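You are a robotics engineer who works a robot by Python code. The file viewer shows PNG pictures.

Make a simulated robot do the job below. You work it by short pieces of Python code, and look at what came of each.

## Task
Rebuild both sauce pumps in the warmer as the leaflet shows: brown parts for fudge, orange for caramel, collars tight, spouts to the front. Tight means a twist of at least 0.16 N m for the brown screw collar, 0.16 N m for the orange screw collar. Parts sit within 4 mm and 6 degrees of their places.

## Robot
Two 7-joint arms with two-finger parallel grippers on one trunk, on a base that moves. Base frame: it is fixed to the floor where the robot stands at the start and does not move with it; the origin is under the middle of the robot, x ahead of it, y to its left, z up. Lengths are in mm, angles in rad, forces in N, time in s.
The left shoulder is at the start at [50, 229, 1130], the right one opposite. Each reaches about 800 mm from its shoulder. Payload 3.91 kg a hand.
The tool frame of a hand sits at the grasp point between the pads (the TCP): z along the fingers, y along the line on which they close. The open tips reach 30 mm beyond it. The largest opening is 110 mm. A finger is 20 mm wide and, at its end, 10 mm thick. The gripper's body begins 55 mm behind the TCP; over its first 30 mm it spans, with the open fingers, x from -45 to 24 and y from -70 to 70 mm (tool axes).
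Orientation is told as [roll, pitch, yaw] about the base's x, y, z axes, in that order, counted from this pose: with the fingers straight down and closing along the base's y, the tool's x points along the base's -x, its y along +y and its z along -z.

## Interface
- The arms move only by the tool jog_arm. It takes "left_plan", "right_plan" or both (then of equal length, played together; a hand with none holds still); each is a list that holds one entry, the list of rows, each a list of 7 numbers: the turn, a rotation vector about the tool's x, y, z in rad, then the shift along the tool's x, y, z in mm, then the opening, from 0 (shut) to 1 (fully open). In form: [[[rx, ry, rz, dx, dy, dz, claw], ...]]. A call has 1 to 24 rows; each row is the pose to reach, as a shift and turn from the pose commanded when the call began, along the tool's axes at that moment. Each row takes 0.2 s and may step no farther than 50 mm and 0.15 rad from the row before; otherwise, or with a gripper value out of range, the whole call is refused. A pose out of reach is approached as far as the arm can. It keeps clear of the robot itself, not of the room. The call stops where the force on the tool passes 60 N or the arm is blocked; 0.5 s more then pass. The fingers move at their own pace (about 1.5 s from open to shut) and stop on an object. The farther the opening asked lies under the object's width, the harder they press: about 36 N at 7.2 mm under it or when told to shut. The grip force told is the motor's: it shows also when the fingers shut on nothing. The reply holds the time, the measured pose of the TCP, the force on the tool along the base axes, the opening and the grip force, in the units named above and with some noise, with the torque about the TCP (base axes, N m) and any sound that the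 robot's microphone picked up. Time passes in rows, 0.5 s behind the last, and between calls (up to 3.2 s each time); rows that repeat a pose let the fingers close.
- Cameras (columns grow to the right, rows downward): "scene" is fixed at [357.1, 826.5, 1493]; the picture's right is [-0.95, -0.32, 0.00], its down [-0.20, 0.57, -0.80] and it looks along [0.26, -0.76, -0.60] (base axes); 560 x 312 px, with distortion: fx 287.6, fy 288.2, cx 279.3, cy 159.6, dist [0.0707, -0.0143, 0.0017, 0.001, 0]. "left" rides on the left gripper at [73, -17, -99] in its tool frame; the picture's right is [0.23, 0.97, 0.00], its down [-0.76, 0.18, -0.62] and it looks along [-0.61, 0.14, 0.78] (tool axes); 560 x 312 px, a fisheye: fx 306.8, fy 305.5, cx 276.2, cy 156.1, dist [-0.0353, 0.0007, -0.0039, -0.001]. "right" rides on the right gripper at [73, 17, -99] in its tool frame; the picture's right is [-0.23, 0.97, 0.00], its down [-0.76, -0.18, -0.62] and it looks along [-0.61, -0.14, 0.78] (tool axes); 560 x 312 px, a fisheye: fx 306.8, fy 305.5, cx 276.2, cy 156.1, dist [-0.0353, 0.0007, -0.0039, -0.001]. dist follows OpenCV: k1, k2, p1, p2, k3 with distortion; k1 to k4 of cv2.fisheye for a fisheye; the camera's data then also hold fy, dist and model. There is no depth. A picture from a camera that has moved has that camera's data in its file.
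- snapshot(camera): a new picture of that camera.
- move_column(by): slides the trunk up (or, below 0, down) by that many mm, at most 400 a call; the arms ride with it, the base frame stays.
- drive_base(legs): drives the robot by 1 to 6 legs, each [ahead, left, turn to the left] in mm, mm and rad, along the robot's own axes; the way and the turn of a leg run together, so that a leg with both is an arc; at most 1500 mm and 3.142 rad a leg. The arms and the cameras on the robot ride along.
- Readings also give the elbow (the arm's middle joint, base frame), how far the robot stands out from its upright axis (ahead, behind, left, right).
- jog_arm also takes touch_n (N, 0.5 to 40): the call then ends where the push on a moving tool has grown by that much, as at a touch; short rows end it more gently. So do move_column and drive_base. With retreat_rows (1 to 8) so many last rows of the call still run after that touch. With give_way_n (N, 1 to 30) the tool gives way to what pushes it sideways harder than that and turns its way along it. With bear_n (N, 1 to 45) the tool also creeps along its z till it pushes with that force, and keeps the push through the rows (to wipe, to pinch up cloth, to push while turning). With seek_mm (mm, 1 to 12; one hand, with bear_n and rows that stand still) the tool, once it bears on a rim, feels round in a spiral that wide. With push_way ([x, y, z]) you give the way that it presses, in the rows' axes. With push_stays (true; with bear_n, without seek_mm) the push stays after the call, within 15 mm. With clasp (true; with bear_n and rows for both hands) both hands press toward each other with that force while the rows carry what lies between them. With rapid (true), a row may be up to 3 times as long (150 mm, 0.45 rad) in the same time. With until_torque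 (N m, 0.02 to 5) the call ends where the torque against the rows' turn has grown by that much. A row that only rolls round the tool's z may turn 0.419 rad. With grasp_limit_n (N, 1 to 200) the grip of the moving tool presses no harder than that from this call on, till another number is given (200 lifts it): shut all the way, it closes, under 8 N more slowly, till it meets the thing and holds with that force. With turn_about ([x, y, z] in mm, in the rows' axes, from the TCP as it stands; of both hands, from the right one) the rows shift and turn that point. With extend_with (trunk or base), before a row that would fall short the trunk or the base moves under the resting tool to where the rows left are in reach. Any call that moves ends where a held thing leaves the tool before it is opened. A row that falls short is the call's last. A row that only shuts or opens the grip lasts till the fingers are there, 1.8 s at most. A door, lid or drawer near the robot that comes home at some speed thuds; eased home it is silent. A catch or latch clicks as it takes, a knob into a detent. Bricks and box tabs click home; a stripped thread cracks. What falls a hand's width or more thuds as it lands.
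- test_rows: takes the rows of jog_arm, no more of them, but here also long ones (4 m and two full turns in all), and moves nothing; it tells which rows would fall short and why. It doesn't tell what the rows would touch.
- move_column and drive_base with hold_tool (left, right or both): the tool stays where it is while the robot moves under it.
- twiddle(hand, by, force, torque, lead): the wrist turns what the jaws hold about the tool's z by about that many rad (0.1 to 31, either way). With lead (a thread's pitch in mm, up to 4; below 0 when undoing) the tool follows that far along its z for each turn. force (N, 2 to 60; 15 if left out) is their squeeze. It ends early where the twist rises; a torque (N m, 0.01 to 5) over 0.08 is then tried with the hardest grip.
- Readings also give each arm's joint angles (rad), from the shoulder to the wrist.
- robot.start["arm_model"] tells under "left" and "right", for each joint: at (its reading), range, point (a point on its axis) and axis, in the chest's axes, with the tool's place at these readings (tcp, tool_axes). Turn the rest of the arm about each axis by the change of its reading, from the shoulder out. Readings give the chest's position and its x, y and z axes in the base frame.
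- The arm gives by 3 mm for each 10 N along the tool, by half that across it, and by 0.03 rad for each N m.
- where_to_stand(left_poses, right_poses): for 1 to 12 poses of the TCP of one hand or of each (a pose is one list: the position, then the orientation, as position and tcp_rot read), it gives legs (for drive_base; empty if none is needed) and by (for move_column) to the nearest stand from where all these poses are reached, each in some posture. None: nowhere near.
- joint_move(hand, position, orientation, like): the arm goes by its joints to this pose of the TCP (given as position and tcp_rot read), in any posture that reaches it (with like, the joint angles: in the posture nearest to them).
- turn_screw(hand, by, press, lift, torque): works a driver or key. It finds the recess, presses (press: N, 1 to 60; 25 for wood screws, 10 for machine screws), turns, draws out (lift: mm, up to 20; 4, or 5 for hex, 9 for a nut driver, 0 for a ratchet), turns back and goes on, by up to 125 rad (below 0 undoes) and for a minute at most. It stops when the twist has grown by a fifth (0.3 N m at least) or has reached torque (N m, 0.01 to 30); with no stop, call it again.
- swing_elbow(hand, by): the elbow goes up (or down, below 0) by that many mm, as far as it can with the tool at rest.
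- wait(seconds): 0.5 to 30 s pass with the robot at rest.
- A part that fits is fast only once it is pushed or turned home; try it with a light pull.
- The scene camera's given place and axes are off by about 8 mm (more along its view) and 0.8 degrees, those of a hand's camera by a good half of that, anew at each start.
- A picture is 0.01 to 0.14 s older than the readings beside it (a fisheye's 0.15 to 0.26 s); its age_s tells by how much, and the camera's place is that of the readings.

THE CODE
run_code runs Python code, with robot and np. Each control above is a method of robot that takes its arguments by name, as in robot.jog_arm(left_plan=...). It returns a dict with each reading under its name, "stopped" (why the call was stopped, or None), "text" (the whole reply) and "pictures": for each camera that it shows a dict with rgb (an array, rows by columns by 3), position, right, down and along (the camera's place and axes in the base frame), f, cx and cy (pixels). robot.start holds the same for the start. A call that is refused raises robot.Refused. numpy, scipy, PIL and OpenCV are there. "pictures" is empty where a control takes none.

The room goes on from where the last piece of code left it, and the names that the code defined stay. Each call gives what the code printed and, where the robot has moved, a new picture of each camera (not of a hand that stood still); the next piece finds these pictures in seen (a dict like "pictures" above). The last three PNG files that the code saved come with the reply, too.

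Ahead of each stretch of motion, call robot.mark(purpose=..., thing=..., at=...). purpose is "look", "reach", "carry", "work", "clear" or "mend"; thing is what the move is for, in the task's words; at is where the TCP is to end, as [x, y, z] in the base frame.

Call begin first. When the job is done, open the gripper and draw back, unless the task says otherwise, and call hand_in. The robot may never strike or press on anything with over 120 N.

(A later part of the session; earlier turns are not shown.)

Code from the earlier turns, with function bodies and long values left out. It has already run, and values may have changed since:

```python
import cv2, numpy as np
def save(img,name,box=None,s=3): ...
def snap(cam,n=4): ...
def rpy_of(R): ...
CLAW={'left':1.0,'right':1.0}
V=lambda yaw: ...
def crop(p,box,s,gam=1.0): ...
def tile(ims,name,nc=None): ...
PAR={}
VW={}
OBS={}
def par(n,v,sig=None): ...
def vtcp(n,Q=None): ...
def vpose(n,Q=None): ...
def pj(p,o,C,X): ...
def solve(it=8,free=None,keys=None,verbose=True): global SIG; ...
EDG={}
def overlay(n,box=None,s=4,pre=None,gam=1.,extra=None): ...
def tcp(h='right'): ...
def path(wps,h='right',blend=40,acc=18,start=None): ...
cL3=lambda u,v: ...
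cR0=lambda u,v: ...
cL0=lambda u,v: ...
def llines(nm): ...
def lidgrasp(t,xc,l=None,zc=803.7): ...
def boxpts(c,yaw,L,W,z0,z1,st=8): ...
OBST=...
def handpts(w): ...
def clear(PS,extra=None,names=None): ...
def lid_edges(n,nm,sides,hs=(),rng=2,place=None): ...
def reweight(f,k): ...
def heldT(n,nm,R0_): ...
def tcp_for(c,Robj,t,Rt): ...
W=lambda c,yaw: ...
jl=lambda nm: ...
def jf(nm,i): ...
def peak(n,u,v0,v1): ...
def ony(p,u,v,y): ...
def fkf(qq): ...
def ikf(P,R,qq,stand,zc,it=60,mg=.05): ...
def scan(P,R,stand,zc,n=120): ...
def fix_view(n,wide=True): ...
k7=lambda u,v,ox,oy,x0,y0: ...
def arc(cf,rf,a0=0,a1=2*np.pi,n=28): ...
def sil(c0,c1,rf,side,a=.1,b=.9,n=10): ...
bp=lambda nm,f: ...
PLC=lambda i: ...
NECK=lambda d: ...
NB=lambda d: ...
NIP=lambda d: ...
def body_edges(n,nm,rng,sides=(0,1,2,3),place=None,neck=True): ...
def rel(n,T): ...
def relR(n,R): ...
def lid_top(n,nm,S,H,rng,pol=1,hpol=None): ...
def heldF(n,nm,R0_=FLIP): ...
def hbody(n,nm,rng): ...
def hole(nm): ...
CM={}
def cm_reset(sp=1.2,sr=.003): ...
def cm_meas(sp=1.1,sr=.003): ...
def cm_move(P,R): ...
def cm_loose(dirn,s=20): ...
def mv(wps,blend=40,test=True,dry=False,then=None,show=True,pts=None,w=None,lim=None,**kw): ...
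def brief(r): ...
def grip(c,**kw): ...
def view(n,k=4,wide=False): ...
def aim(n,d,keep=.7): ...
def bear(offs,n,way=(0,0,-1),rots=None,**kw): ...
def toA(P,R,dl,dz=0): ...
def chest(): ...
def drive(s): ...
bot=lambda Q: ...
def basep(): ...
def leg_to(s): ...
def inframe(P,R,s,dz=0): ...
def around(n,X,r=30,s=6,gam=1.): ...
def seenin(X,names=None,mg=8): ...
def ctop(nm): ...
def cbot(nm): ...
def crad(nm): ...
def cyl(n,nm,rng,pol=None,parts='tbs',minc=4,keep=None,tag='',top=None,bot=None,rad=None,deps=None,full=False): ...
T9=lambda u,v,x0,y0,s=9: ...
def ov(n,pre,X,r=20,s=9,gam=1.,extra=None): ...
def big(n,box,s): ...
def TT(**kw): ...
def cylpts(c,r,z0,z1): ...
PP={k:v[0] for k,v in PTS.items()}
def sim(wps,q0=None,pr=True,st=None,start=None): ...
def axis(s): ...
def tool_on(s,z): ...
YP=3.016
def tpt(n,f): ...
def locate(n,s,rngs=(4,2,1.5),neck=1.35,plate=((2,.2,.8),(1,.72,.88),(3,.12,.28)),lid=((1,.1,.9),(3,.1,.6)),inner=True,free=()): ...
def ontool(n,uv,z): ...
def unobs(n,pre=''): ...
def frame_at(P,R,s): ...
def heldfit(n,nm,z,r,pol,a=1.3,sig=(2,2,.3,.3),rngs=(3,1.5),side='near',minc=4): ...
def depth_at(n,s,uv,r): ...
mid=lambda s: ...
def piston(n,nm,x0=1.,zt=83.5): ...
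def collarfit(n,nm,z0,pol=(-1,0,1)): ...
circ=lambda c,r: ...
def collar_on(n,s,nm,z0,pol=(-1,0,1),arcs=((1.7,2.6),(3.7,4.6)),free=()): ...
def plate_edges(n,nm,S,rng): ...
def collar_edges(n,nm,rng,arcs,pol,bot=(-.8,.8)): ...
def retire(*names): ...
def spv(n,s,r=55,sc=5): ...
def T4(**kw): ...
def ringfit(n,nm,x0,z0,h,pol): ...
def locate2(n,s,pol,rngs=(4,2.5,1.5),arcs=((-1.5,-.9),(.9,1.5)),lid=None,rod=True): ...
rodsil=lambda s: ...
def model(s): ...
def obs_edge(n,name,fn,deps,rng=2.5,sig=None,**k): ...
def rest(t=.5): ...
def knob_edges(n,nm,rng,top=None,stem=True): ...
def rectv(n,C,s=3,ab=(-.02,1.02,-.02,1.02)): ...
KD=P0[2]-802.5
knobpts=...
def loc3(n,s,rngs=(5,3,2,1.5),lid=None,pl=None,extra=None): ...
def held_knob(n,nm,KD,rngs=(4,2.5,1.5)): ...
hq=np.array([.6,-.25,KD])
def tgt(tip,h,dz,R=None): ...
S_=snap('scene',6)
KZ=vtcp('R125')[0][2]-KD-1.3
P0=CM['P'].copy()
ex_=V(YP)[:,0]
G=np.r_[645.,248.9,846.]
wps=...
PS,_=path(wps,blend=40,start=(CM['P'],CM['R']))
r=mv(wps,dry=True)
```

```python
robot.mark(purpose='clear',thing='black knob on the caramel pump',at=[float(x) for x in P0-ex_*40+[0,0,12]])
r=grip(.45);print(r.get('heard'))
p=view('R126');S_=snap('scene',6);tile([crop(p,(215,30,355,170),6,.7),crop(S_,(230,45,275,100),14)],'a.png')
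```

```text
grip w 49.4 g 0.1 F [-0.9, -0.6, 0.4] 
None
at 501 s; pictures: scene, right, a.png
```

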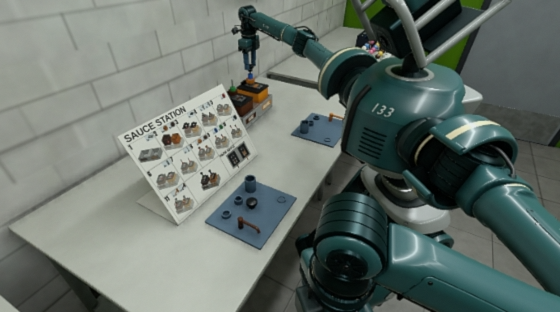

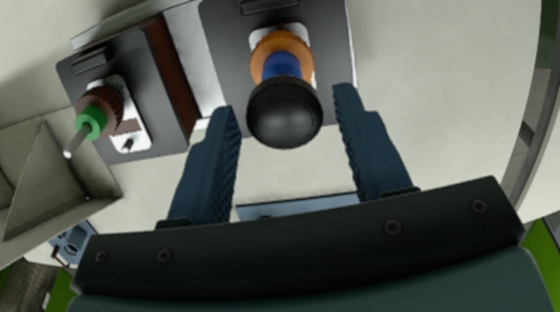

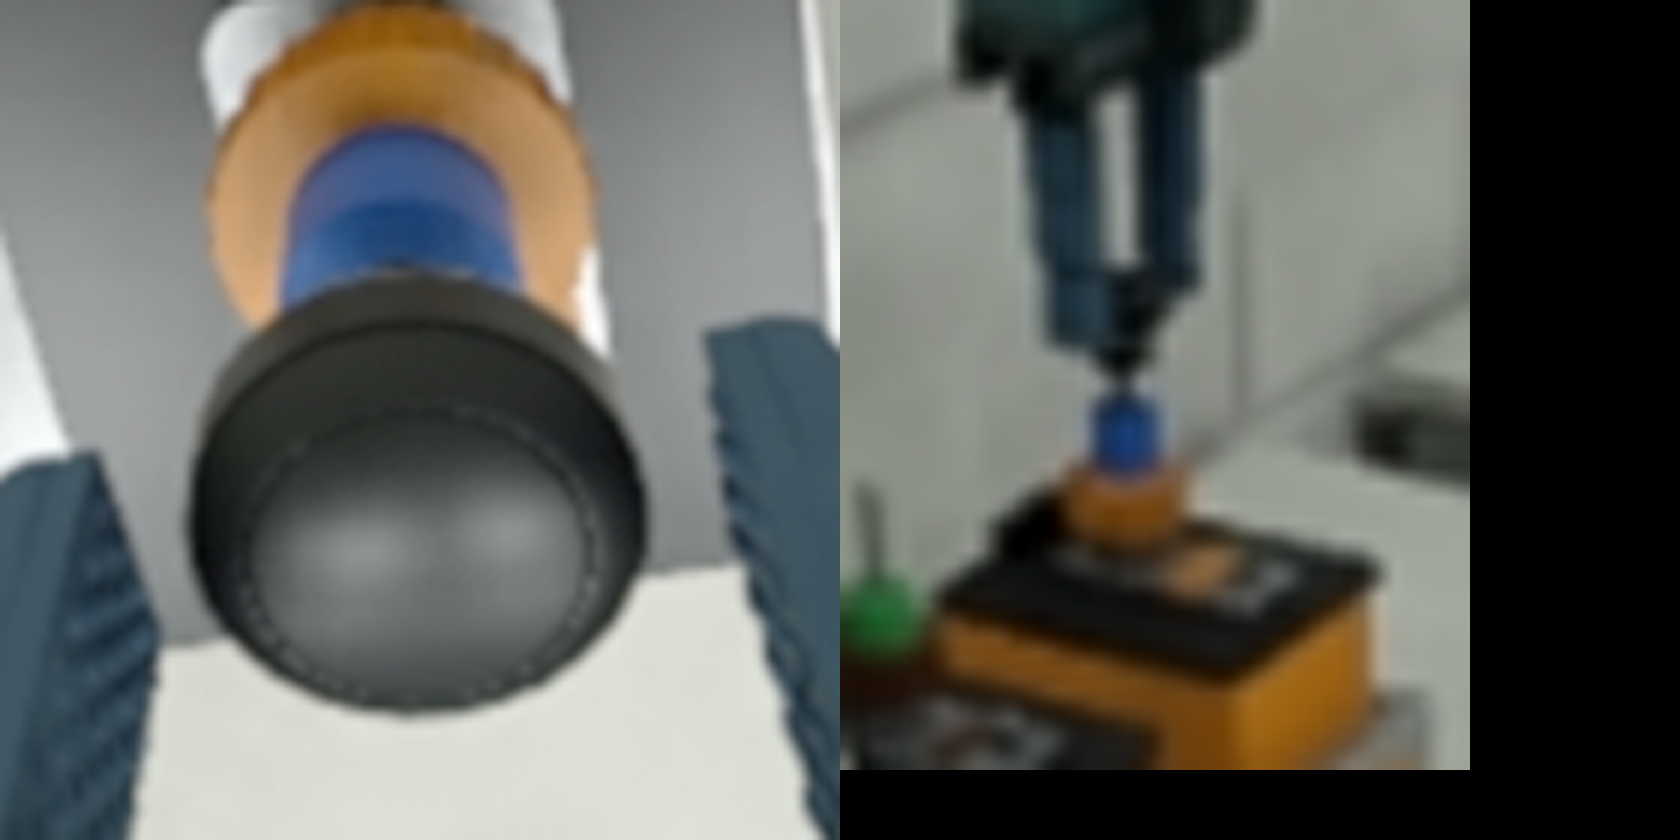

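```python
n='R126';loc3(n,'C')
def on_knob(n,nm,rngs=(6,4,2.5,1.5),free=None):
    t=ctop(nm);lo=lambda Q:t(Q)-[0,0,Q[nm][4]]
    for rng in rngs:
        obs_edge(n,nm+'lo',arc(lo,crad(nm),-1.2,1.2,18),[nm],rng,pol=1,minc=4,wt=8)
        obs_edge(n,nm+'up',arc(t,crad(nm),-.9,.9,12),[nm],min(rng,3),pol=-1,minc=1.5,wt=4) if rng<3 else None
        obs_edge(n,nm+'fa',arc(t,crad(nm),1.65,2.5,9),[nm],rng,pol=1,minc=5,wt=4);obs_edge(n,nm+'fb',arc(t,crad(nm),3.78,4.63,9),[nm],rng,pol=1,minc=5,wt=4)
        solve(free=free or [nm],verbose=False)
    print(nm,PAR[nm].round(2),SIG[nm].round(2))
par('uC',[914.7,-382.8,1019,17.85,9.2],[3,3,8,.1,.4]);on_knob(n,'uC')
# same fit for the held knob one picture earlier
par('uC0',[914.7,-382.8,1025,17.85,9.2],[3,3,8,.1,.4]);on_knob('R125','uC0',rngs=(2.5,1.5))
par('uC1',[914.7,-382.8,1018,17.85,9.2],[3,3,8,.1,.4]);on_knob('R124','uC1',rngs=(2.5,1.5))
tile([overlay(n,(235,60,335,165),8,'uC',.6),overlay('R125',(235,60,335,165),8,'uC0',.6)],'a.png')
```

```text
R126 view shift [-0.351  0.455 -0.231 -0.    -0.     0.   ] true tcp [ 914.38 -383.11 1039.97] cm [ 914.72 -383.59 1040.63]
uC [ 914.44 -382.62 1017.02   17.83    9.68] [0.45 0.16 0.75 0.1  0.33]
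uC0 [ 914.37 -382.62 1024.17   17.82    9.9 ] [0.45 0.16 0.7  0.1  0.3 ]
uC1 [ 914.1  -382.5  1016.98   17.82    9.89] [0.45 0.16 0.71 0.1  0.29]
at 501 s; pictures: a.png
```

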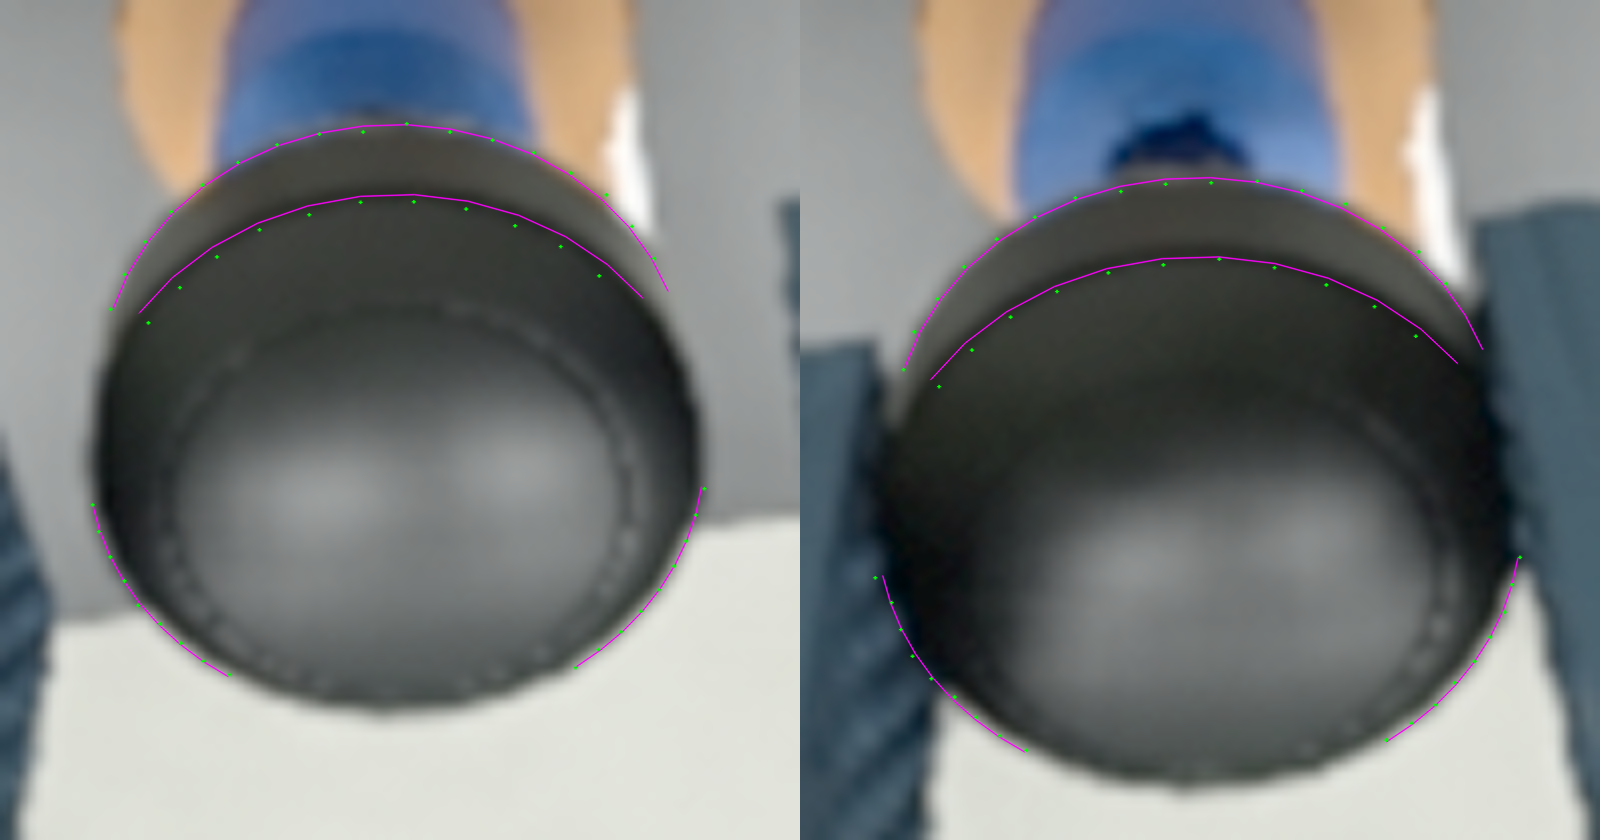

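```python
r=rest(1.);print('empty',r.get('right_mean force'))
KZ=PAR['uC'][2]-29
OBST['knobC_on']=np.r_[cylpts(PAR['uC'][:2],9,KZ,KZ+12),cylpts(PAR['uC'][:2],18,KZ+17,KZ+30),cylpts(PAR['uC'][:2],12,KZ+30,KZ+35)]
P0=CM['P'].copy();G=np.r_[645.,248.9,846.]
wps=[(P0-ex_*36+[0,0,14],None,.45,25),((800,-200,1025),V(YP),.44),((725,-55,985),None,.44),((668,120,950),None,.43),(G+[0,0,62],V(3.1),.43)]
PS,_=path(wps,blend=40,start=(CM['P'],CM['R']));clear(PS)
robot.mark(purpose='reach',thing='black knob for the fudge pump',at=[float(x) for x in G])
r=mv(wps,lim=5)
rest();p=view('R127');save(p['rgb'],'a.png',s=3);print(tcp()[0],rpy_of(tcp()[1]))
```

```text
empty [0.26, -0.19, 0.17]
20 {'leaf': (55, 9), 'jarF': (95, 4), 'jarC': (96, 4), 'warmer': (135, 6), 'lidF': (87, 4), 'lidC': (85, 0), 'pumpF': (81, 3), 'tubeF': (30, 16), 'tubeC': (189, 8), 'knobF': (46, 19), 'spoutF': (54, 19), 'spoutC': (336, 6), 'pumpC': (37, 0), 'rodF': (77, 3), 'rodC': (22, 0), 'knobC_on': (7, 0)}
t=506.1 p=[647.4, 250.2, 909.5] rot=[0.002, 0.0, 3.096] F=[0.0, -0.2, -0.5] M=[0.02, 0.01, 0.0] w=47.6 g=0.1
   q=[1.14, 0.614, -1.265, 2.014, -1.869, 1.761, 1.993] el=[739.6, -32.1, 1050.4]
   rows 20 off [1.5 1.1 1.4] [-0.002 -0.    -0.004]
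[646.54663171 250.18203239 909.56548206] [2.00492421e-03 2.34124164e-04 3.09612842e+00]
at 507 s; pictures: scene, right, a.png
```

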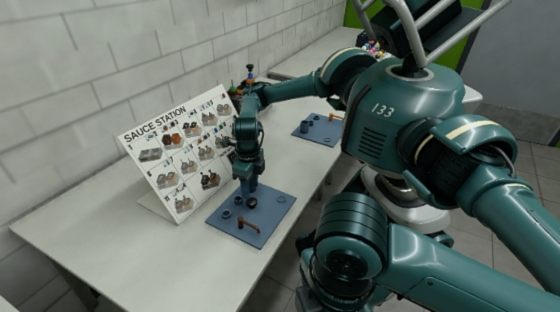

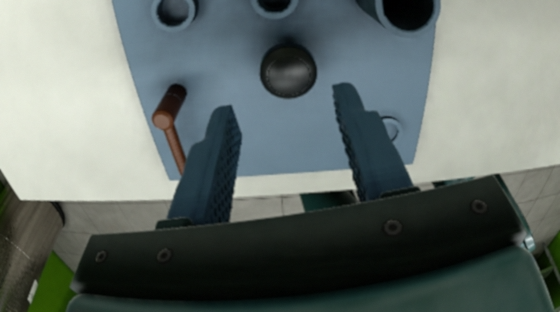

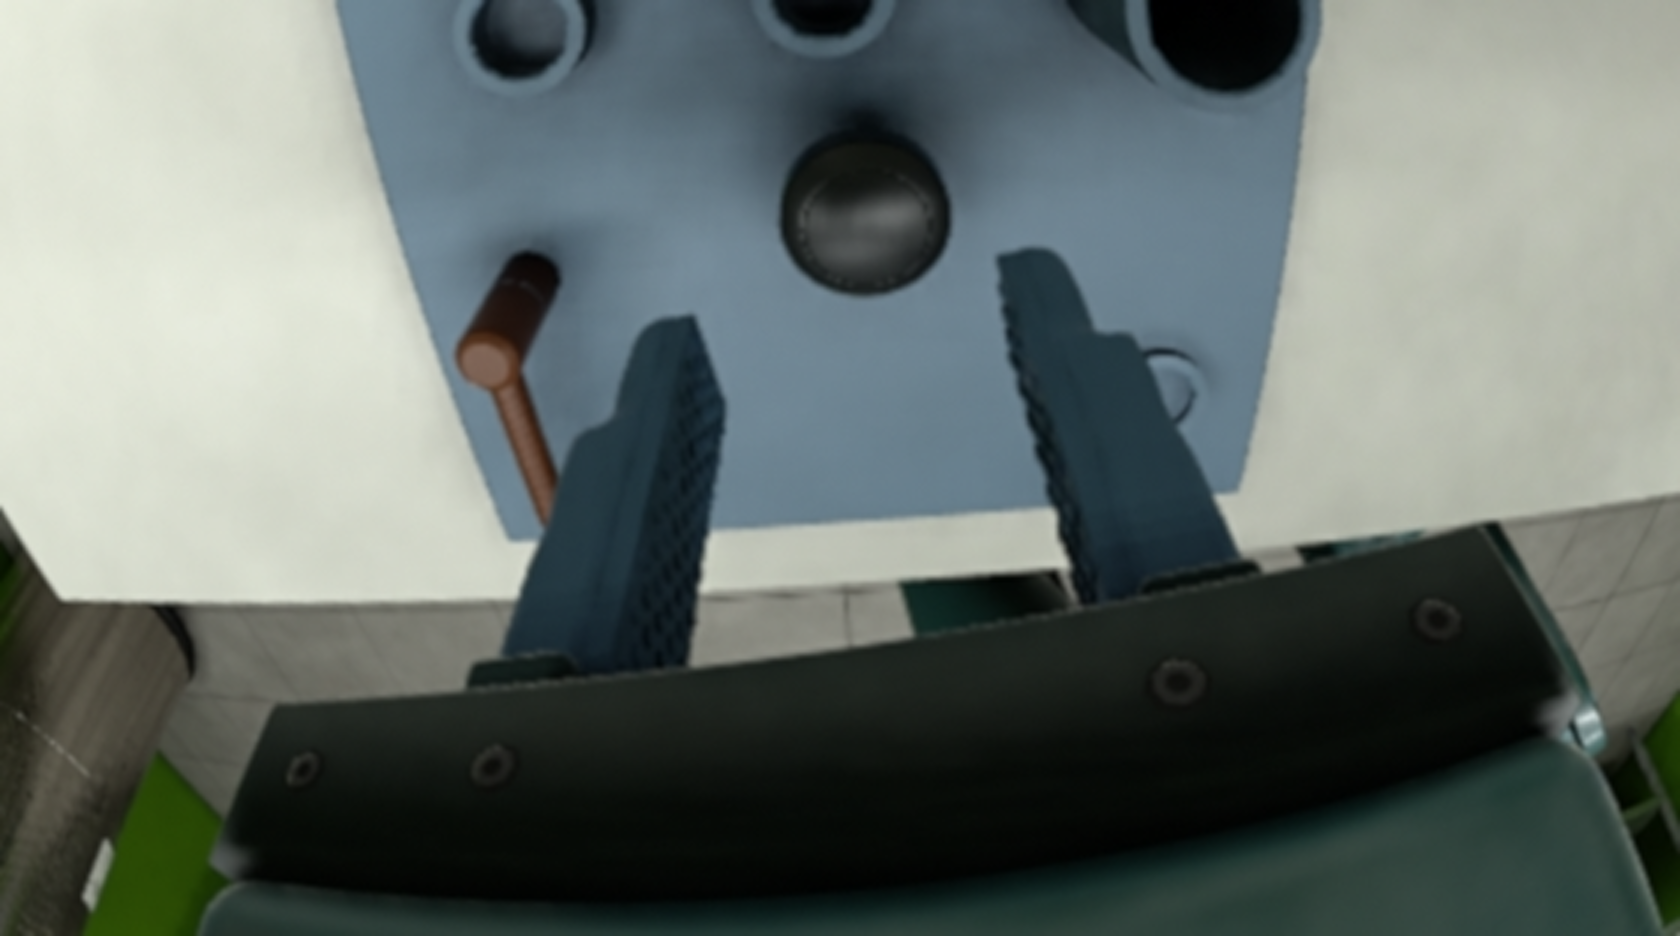

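```python
n='R127'
par('qF2',[645,248.5,831.2,17.8,10.],[4,4,.5,.1,.3]);on_knob(n,'qF2',rngs=(6,4,2.5,1.5))
par('qC2',[550.6,-298.6,831.2,17.8,10.],[4,4,.5,.1,.3]);on_knob('R120','qC2',rngs=(4,2.5,1.5))
print(vtcp(n)[0],CM['P'])
tile([overlay(n,(245,28,335,113),8,'qF2',.6),overlay('R120',(238,28,328,113),8,'qC2',.6)],'a.png')
```

```text
qF2 [644.66 247.48 830.95  17.69  10.16] [0.21 0.09 0.46 0.06 0.28]
qC2 [ 550.08 -298.48  830.92   17.68   10.17] [0.2  0.11 0.46 0.06 0.28]
[646.35036726 250.31500808 909.6042597 ] [645.88866534 249.43065376 908.60758078]
at 507 s; pictures: a.png
```

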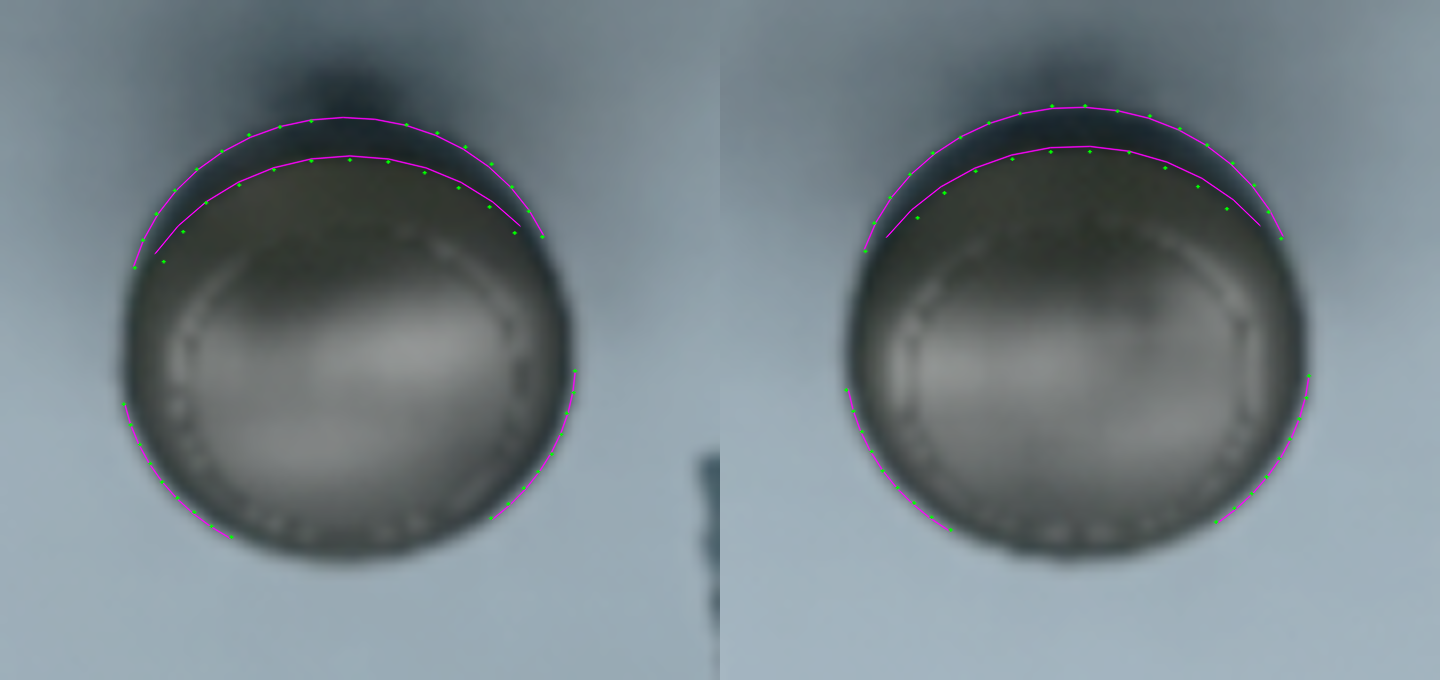

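```python
d=np.r_[PAR['qF2'][:2]+[.2,0],845.5]-vtcp('R127')[0];A=aim('R127',d,keep=.4);print(A.round(2))
OBST.pop('knobF')
wps=[(A+[0,0,22],V(3.1),.43,20),(A,None,.43,12)]
PS,_=path(wps,start=(CM['P'],CM['R']));clear(PS,names=['tubeF','spoutF','leaf'])
r=mv(wps,blend=10,then=0.)
p=view('R128');save(p['rgb'],'a.png',s=3)
```

```text
[644.68 247.12 845.1 ]
6 {'leaf': (103, 5), 'tubeF': (26, 5), 'spoutF': (44, 1)}
t=508.8 p=[645.2, 248.4, 845.6] rot=[-0.001, -0.003, 3.096] F=[0.4, 0.7, 0.6] M=[-0.02, -0.04, -0.02] w=33.9 g=36.0
   q=[1.03, 0.628, -1.342, 1.967, -2.009, 1.637, 1.95] el=[726.6, -43.9, 1024.1]
   rows 7 off [0.6 0.1 0.3] [ 0.002  0.002 -0.005]
at 509 s; pictures: scene, right, a.png
```

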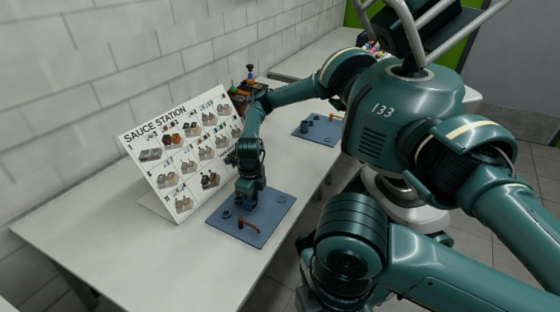

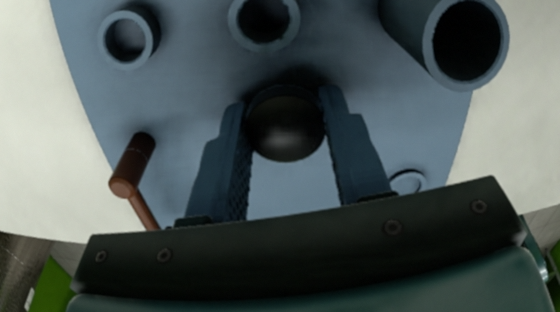

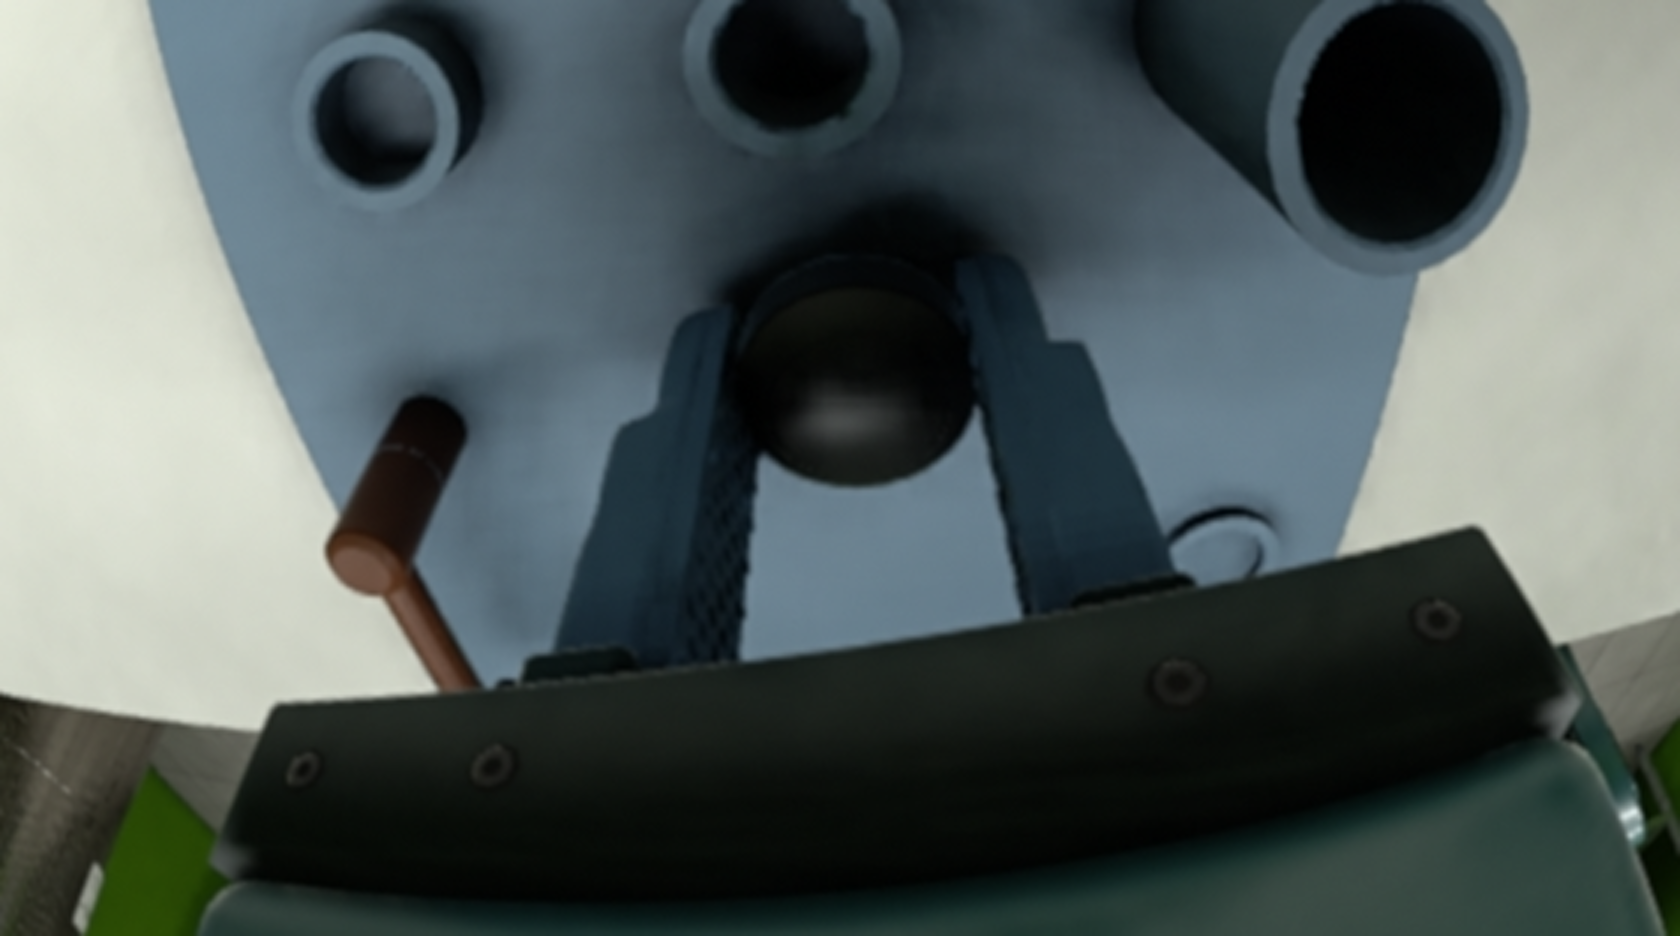

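```python
P0=CM['P'].copy();KD=P0[2]-802.5;print('KD',KD,[k for k in OBS if 'tF' in OBS[k][0]])
H=np.r_[PAR['tF'][:2],PAR['tF'][2]+11+KD]
wps=[(P0+[0,0,60],None,0.,30),((662,120,968),V(3.06),0.),((730,-70,1025),V(YP),0.),((815,-200,1060),None,0.),(H+[-35,0,3],None,0.),(H,None,0.,20)]
PS,_=path(wps,start=(CM['P'],CM['R']));clear([(a,b,.31) for a,b,c in PS],knobpts)
robot.mark(purpose='carry',thing='black knob for the fudge pump',at=[float(x) for x in H-[0,0,24]])
r=mv(wps,lim=6,pts=knobpts,w=34.)
r=rest();print(r.get('right_mean force'));p=view('R129');save(p['rgb'],'a.png',s=3);print(tcp()[0],rpy_of(tcp()[1]))
```

```text
KD 42.689643018653896 [('R110', 'tF'), ('R111', 'tF')]
20 {'leaf': (76, 10), 'jarF': (99, 19), 'jarC': (131, 18), 'warmer': (145, 19), 'lidF': (77, 19), 'lidC': (124, 18), 'pumpF': (39, 19), 'tubeF': (29, 3), 'tubeC': (217, 10), 'spoutF': (51, 0), 'spoutC': (364, 12), 'pumpC': (118, 17), 'rodF': (8, 19), 'rodC': (117, 17), 'knobC_on': (102, 16)}
t=513.1 p=[933.2, -235.2, 1054.7] rot=[0.001, -0.001, 3.012] F=[0.0, 0.3, -0.3] M=[0.02, 0.0, 0.0] w=33.9 g=35.9
   q=[1.121, 1.545, -0.778, 1.159, -1.723, 1.878, 0.346] el=[646.7, -276.7, 1157.6]
   rows 20 off [ 0.1 -1.9 -0.6] [-0.    -0.    -0.004]
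[0.1, -0.09, -0.15]
[ 932.79809325 -234.7975294  1055.14850462] [-6.59750128e-04  3.25689512e-05  3.01256053e+00]
at 514 s; pictures: scene, right, a.png
```

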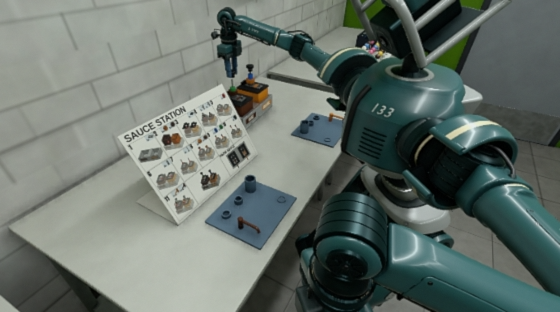

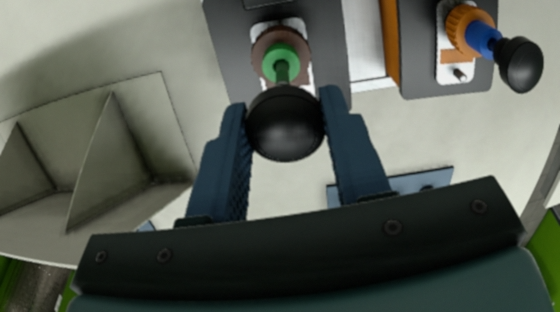

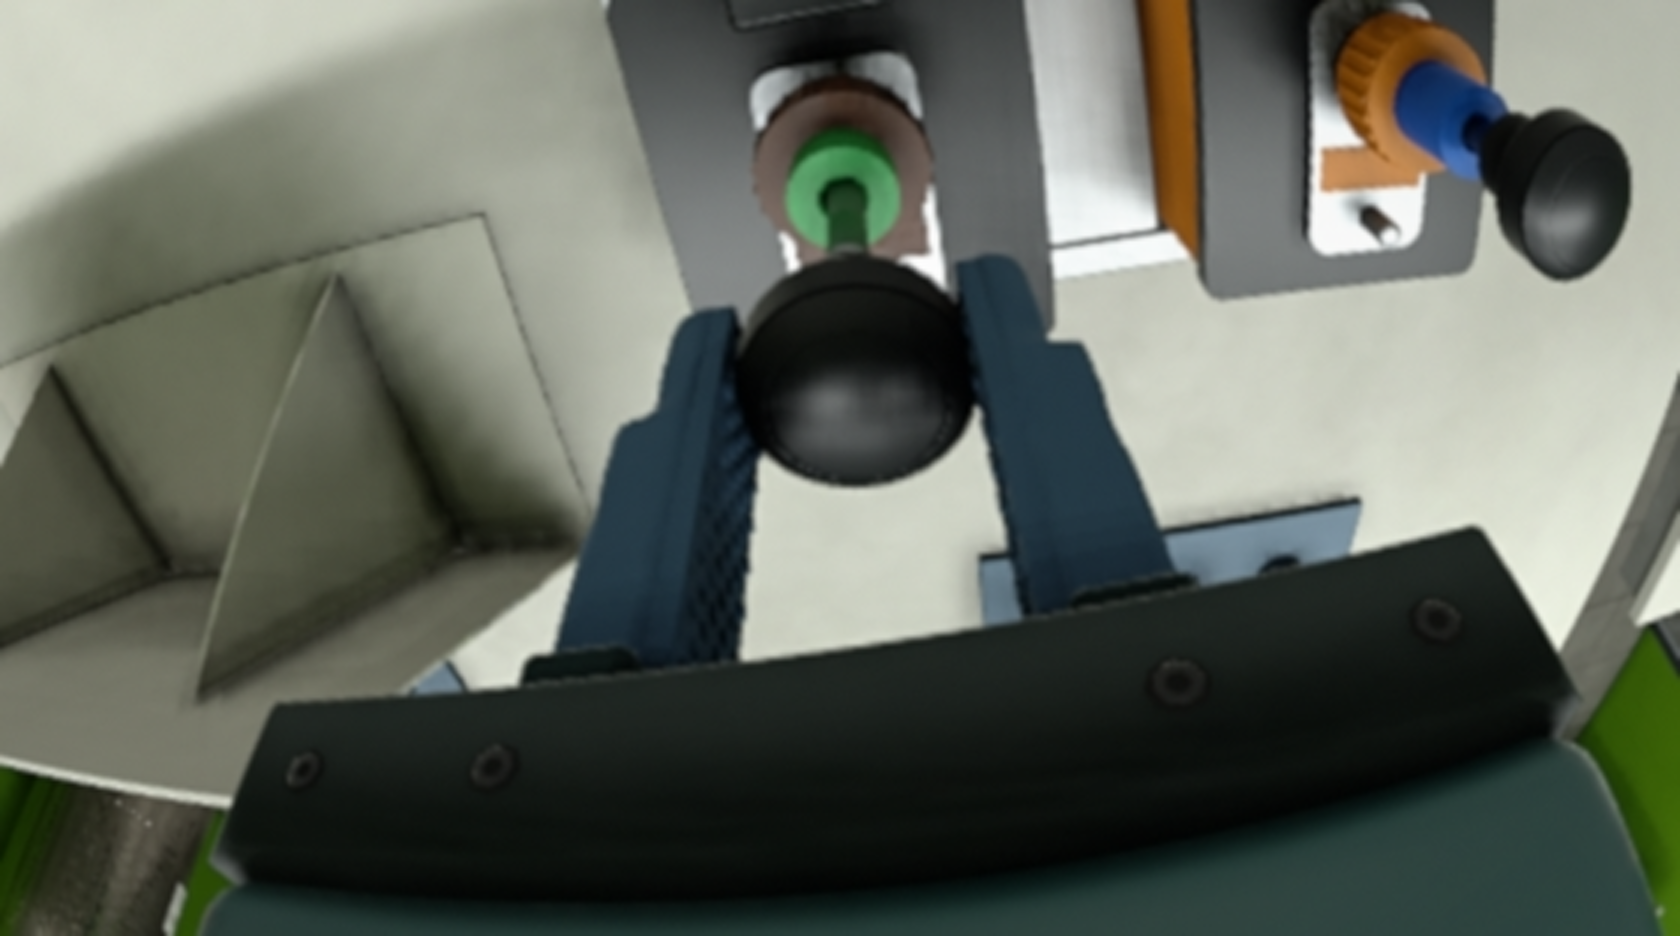

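```python
n='R129';loc3(n,'F',lid=[(1,.1,.5),(3,.1,.55)]);held_knob(n,'hqF',KD)
par('uF0',[933,-234,1041,17.85,9.7],[3,3,8,.1,.4]);on_knob(n,'uF0',rngs=(2.5,1.5))
P_,R_=vtcp(n);print('tool frame',(R_.T@(PAR['uF0'][:3]-P_)).round(2),'C was',(vtcp('R125')[1].T@(PAR['uC0'][:3]-vtcp('R125')[0])).round(2))
# check of rod F tip in the side views
for m_ in ('R122','R123','R124','R126'):
    o_,C_=vpose(m_);print(m_,pj(VW[m_]['p'],o_,C_,PAR['tF'][None,:3]).round(1))
ims=[overlay(n,(215,0,345,130),7,None,.7,extra=rodsil('F'))]
for m_ in ('R126',):
    ims.append(overlay(m_,(45,85,135,175),10,'zz',.8,extra=rodsil('F')+[[PAR['tF'][:3]+[3.8*np.cos(t),3.8*np.sin(t),0] for t in np.linspace(0,6.3,20)]]))
tile(ims,'a.png')
```

```text
R129 view shift [-1.25   0.834 -0.268  0.     0.    -0.   ] true tcp [ 931.56 -233.82 1054.8 ] cm [ 932.8  -233.82 1055.46]
hqF [-0.17 -0.16 13.34 17.84  8.89] [0.59 0.14 0.9  0.16 0.29]
uF0 [ 934.25 -234.43 1044.41   17.86    9.63] [0.46 0.16 0.7  0.1  0.34]
tool frame [ 2.75  0.26 10.4 ] C was [-0.15 -0.44 15.63]
R122 [[ 77.  138.3]]
R123 [[ 77.  144.6]]
R124 [[ 64.3 160.8]]
R126 [[ 68.8 154.4]]
at 514 s; pictures: a.png
```

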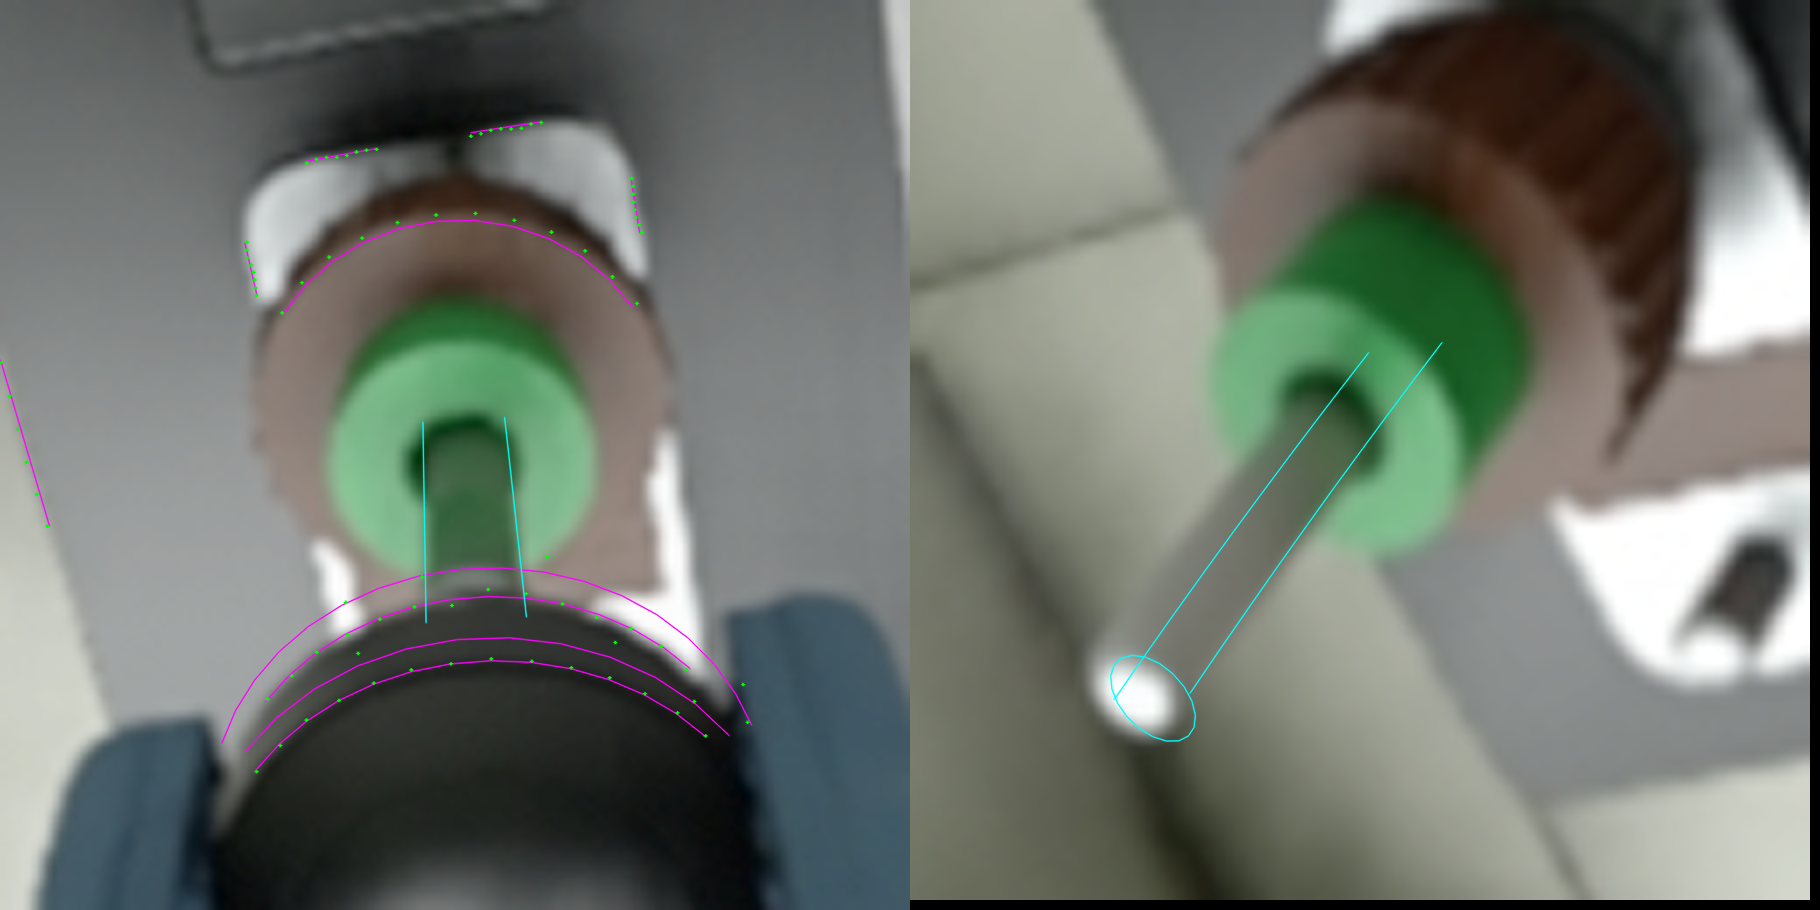

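```python
for k_ in [k for k in list(OBS) if k[0]=='R129' and k[1].startswith('uF0')]: OBS.pop(k_);EDG.pop(k_,None)
hq=np.array([-.5,-.2,KD])
T_=tgt(PAR['tF'],hq,4);A=aim('R129',T_-vtcp('R129')[0],keep=.8);print(T_.round(2),A.round(2))
r=mv([(A,V(YP),0.,5)])
rest();p=view('R130');loc3('R130','F',lid=[(1,.1,.5),(3,.1,.55)]);print('knob axis - tip',(vtcp('R130')[0]+vtcp('R130')[1]@hq-PAR['tF'][:3]).round(2))
save(overlay('R130',(215,0,345,130),7,None,.7,extra=rodsil('F')),'a.png',s=1)
```

```text
[ 933.31 -233.72 1048.61] [ 934.3  -233.72 1049.13]
t=514.2 p=[933.3, -233.2, 1048.6] rot=[0.0, -0.001, 3.012] F=[0.4, 0.0, 0.1] M=[0.0, -0.03, 0.02] w=33.9 g=36.4
   q=[1.107, 1.546, -0.787, 1.159, -1.712, 1.859, 0.347] el=[646.7, -276.7, 1157.6]
   rows 2 off [-0.8 -0.2 -0.3] [ 0.001  0.001 -0.003]
R130 view shift [-0.956  0.912 -0.138  0.    -0.    -0.   ] true tcp [ 932.82 -233.34 1048.81] cm [ 934.15 -233.79 1049.08]
knob axis - tip [-0.48  0.4   4.2 ]
at 515 s; pictures: scene, right, a.png
```

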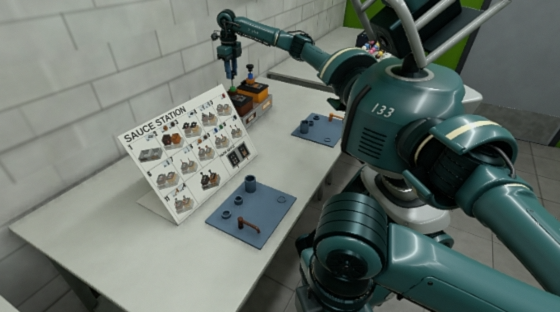

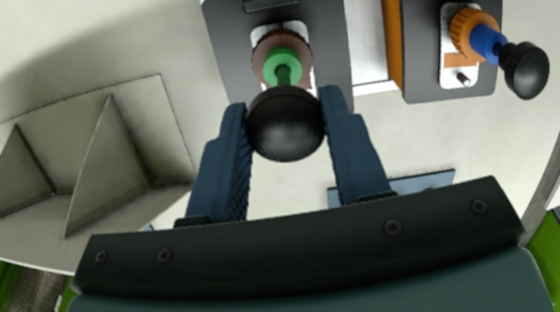

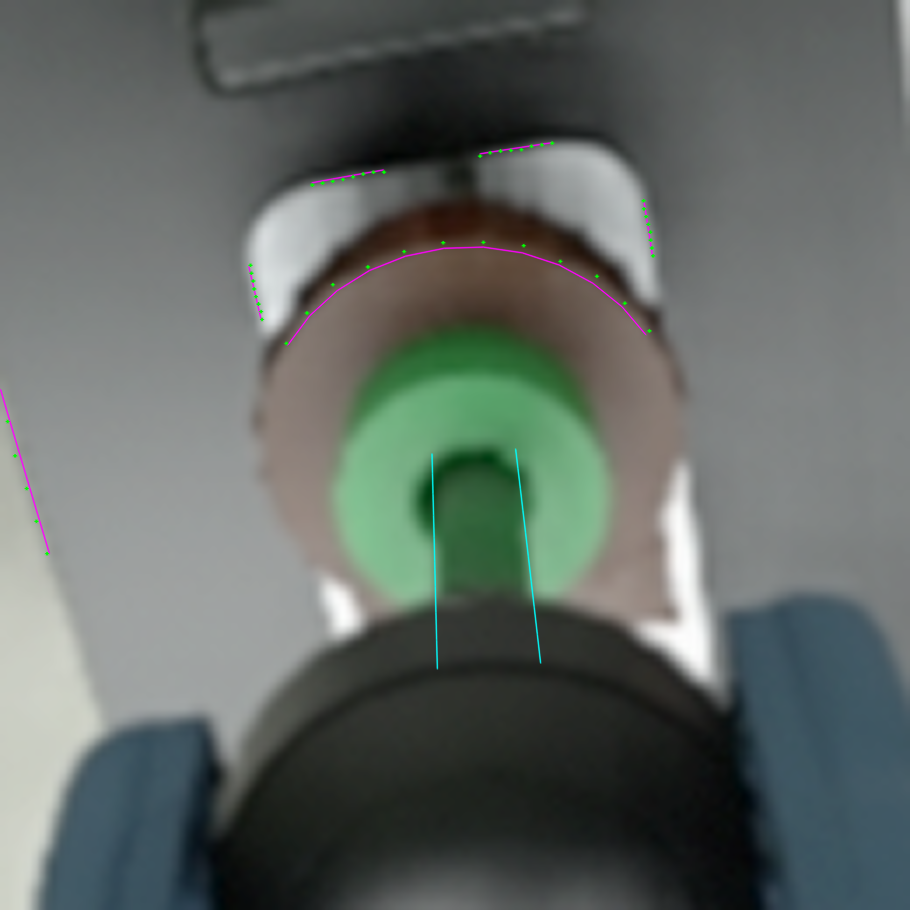

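```python
n='R130';e=vtcp(n)[0]+vtcp(n)[1]@hq-PAR['tF'][:3]
A=aim(n,[-e[0],-e[1],-2.5],keep=.9);print(A.round(2))
r=mv([(A,None,0.,3),(A+[0,0,-18],None,0.,4)],blend=1,touch_n=3)
r=rest();print(r.get('right_mean force'),tcp()[0]);p=view('R131');loc3('R131','F',lid=[(1,.1,.5),(3,.1,.55)]);print('knob axis - tip',(vtcp('R131')[0]+vtcp('R131')[1]@hq-PAR['tF'][:3]).round(2))
S_=snap('scene',6);tile([overlay('R131',(215,0,345,130),6,None,.7),crop(S_,(215,50,270,105),14)],'a.png')
```

```text
[ 934.5  -234.15 1046.55]
t=516.6 p=[934.1, -234.8, 1031.6] rot=[-0.001, 0.003, 3.012] F=[1.0, -0.9, 1.0] M=[-0.01, -0.06, 0.01] w=33.9 g=36.0
   q=[1.061, 1.567, -0.82, 1.175, -1.667, 1.787, 0.356] el=[642.8, -280.2, 1155.4] 
   STOP: stopped in row 6 (right hand): the force on the tool changed by as much as was asked; the commanded pose now l 
   heard: snap
   rows 6 off [-0.1 -0.6  0. ] [ 0.001 -0.004 -0.003]
[0.95, -0.07, 1.57] [ 934.25604012 -234.69392627 1031.82102669]
R131 view shift [-0.878  0.684 -0.407  0.    -0.    -0.   ] true tcp [ 933.5  -234.06 1031.67] cm [ 934.42 -234.33 1031.84]
knob axis - tip [  0.34  -0.31 -12.94]
at 517 s; pictures: scene, right, a.png
```

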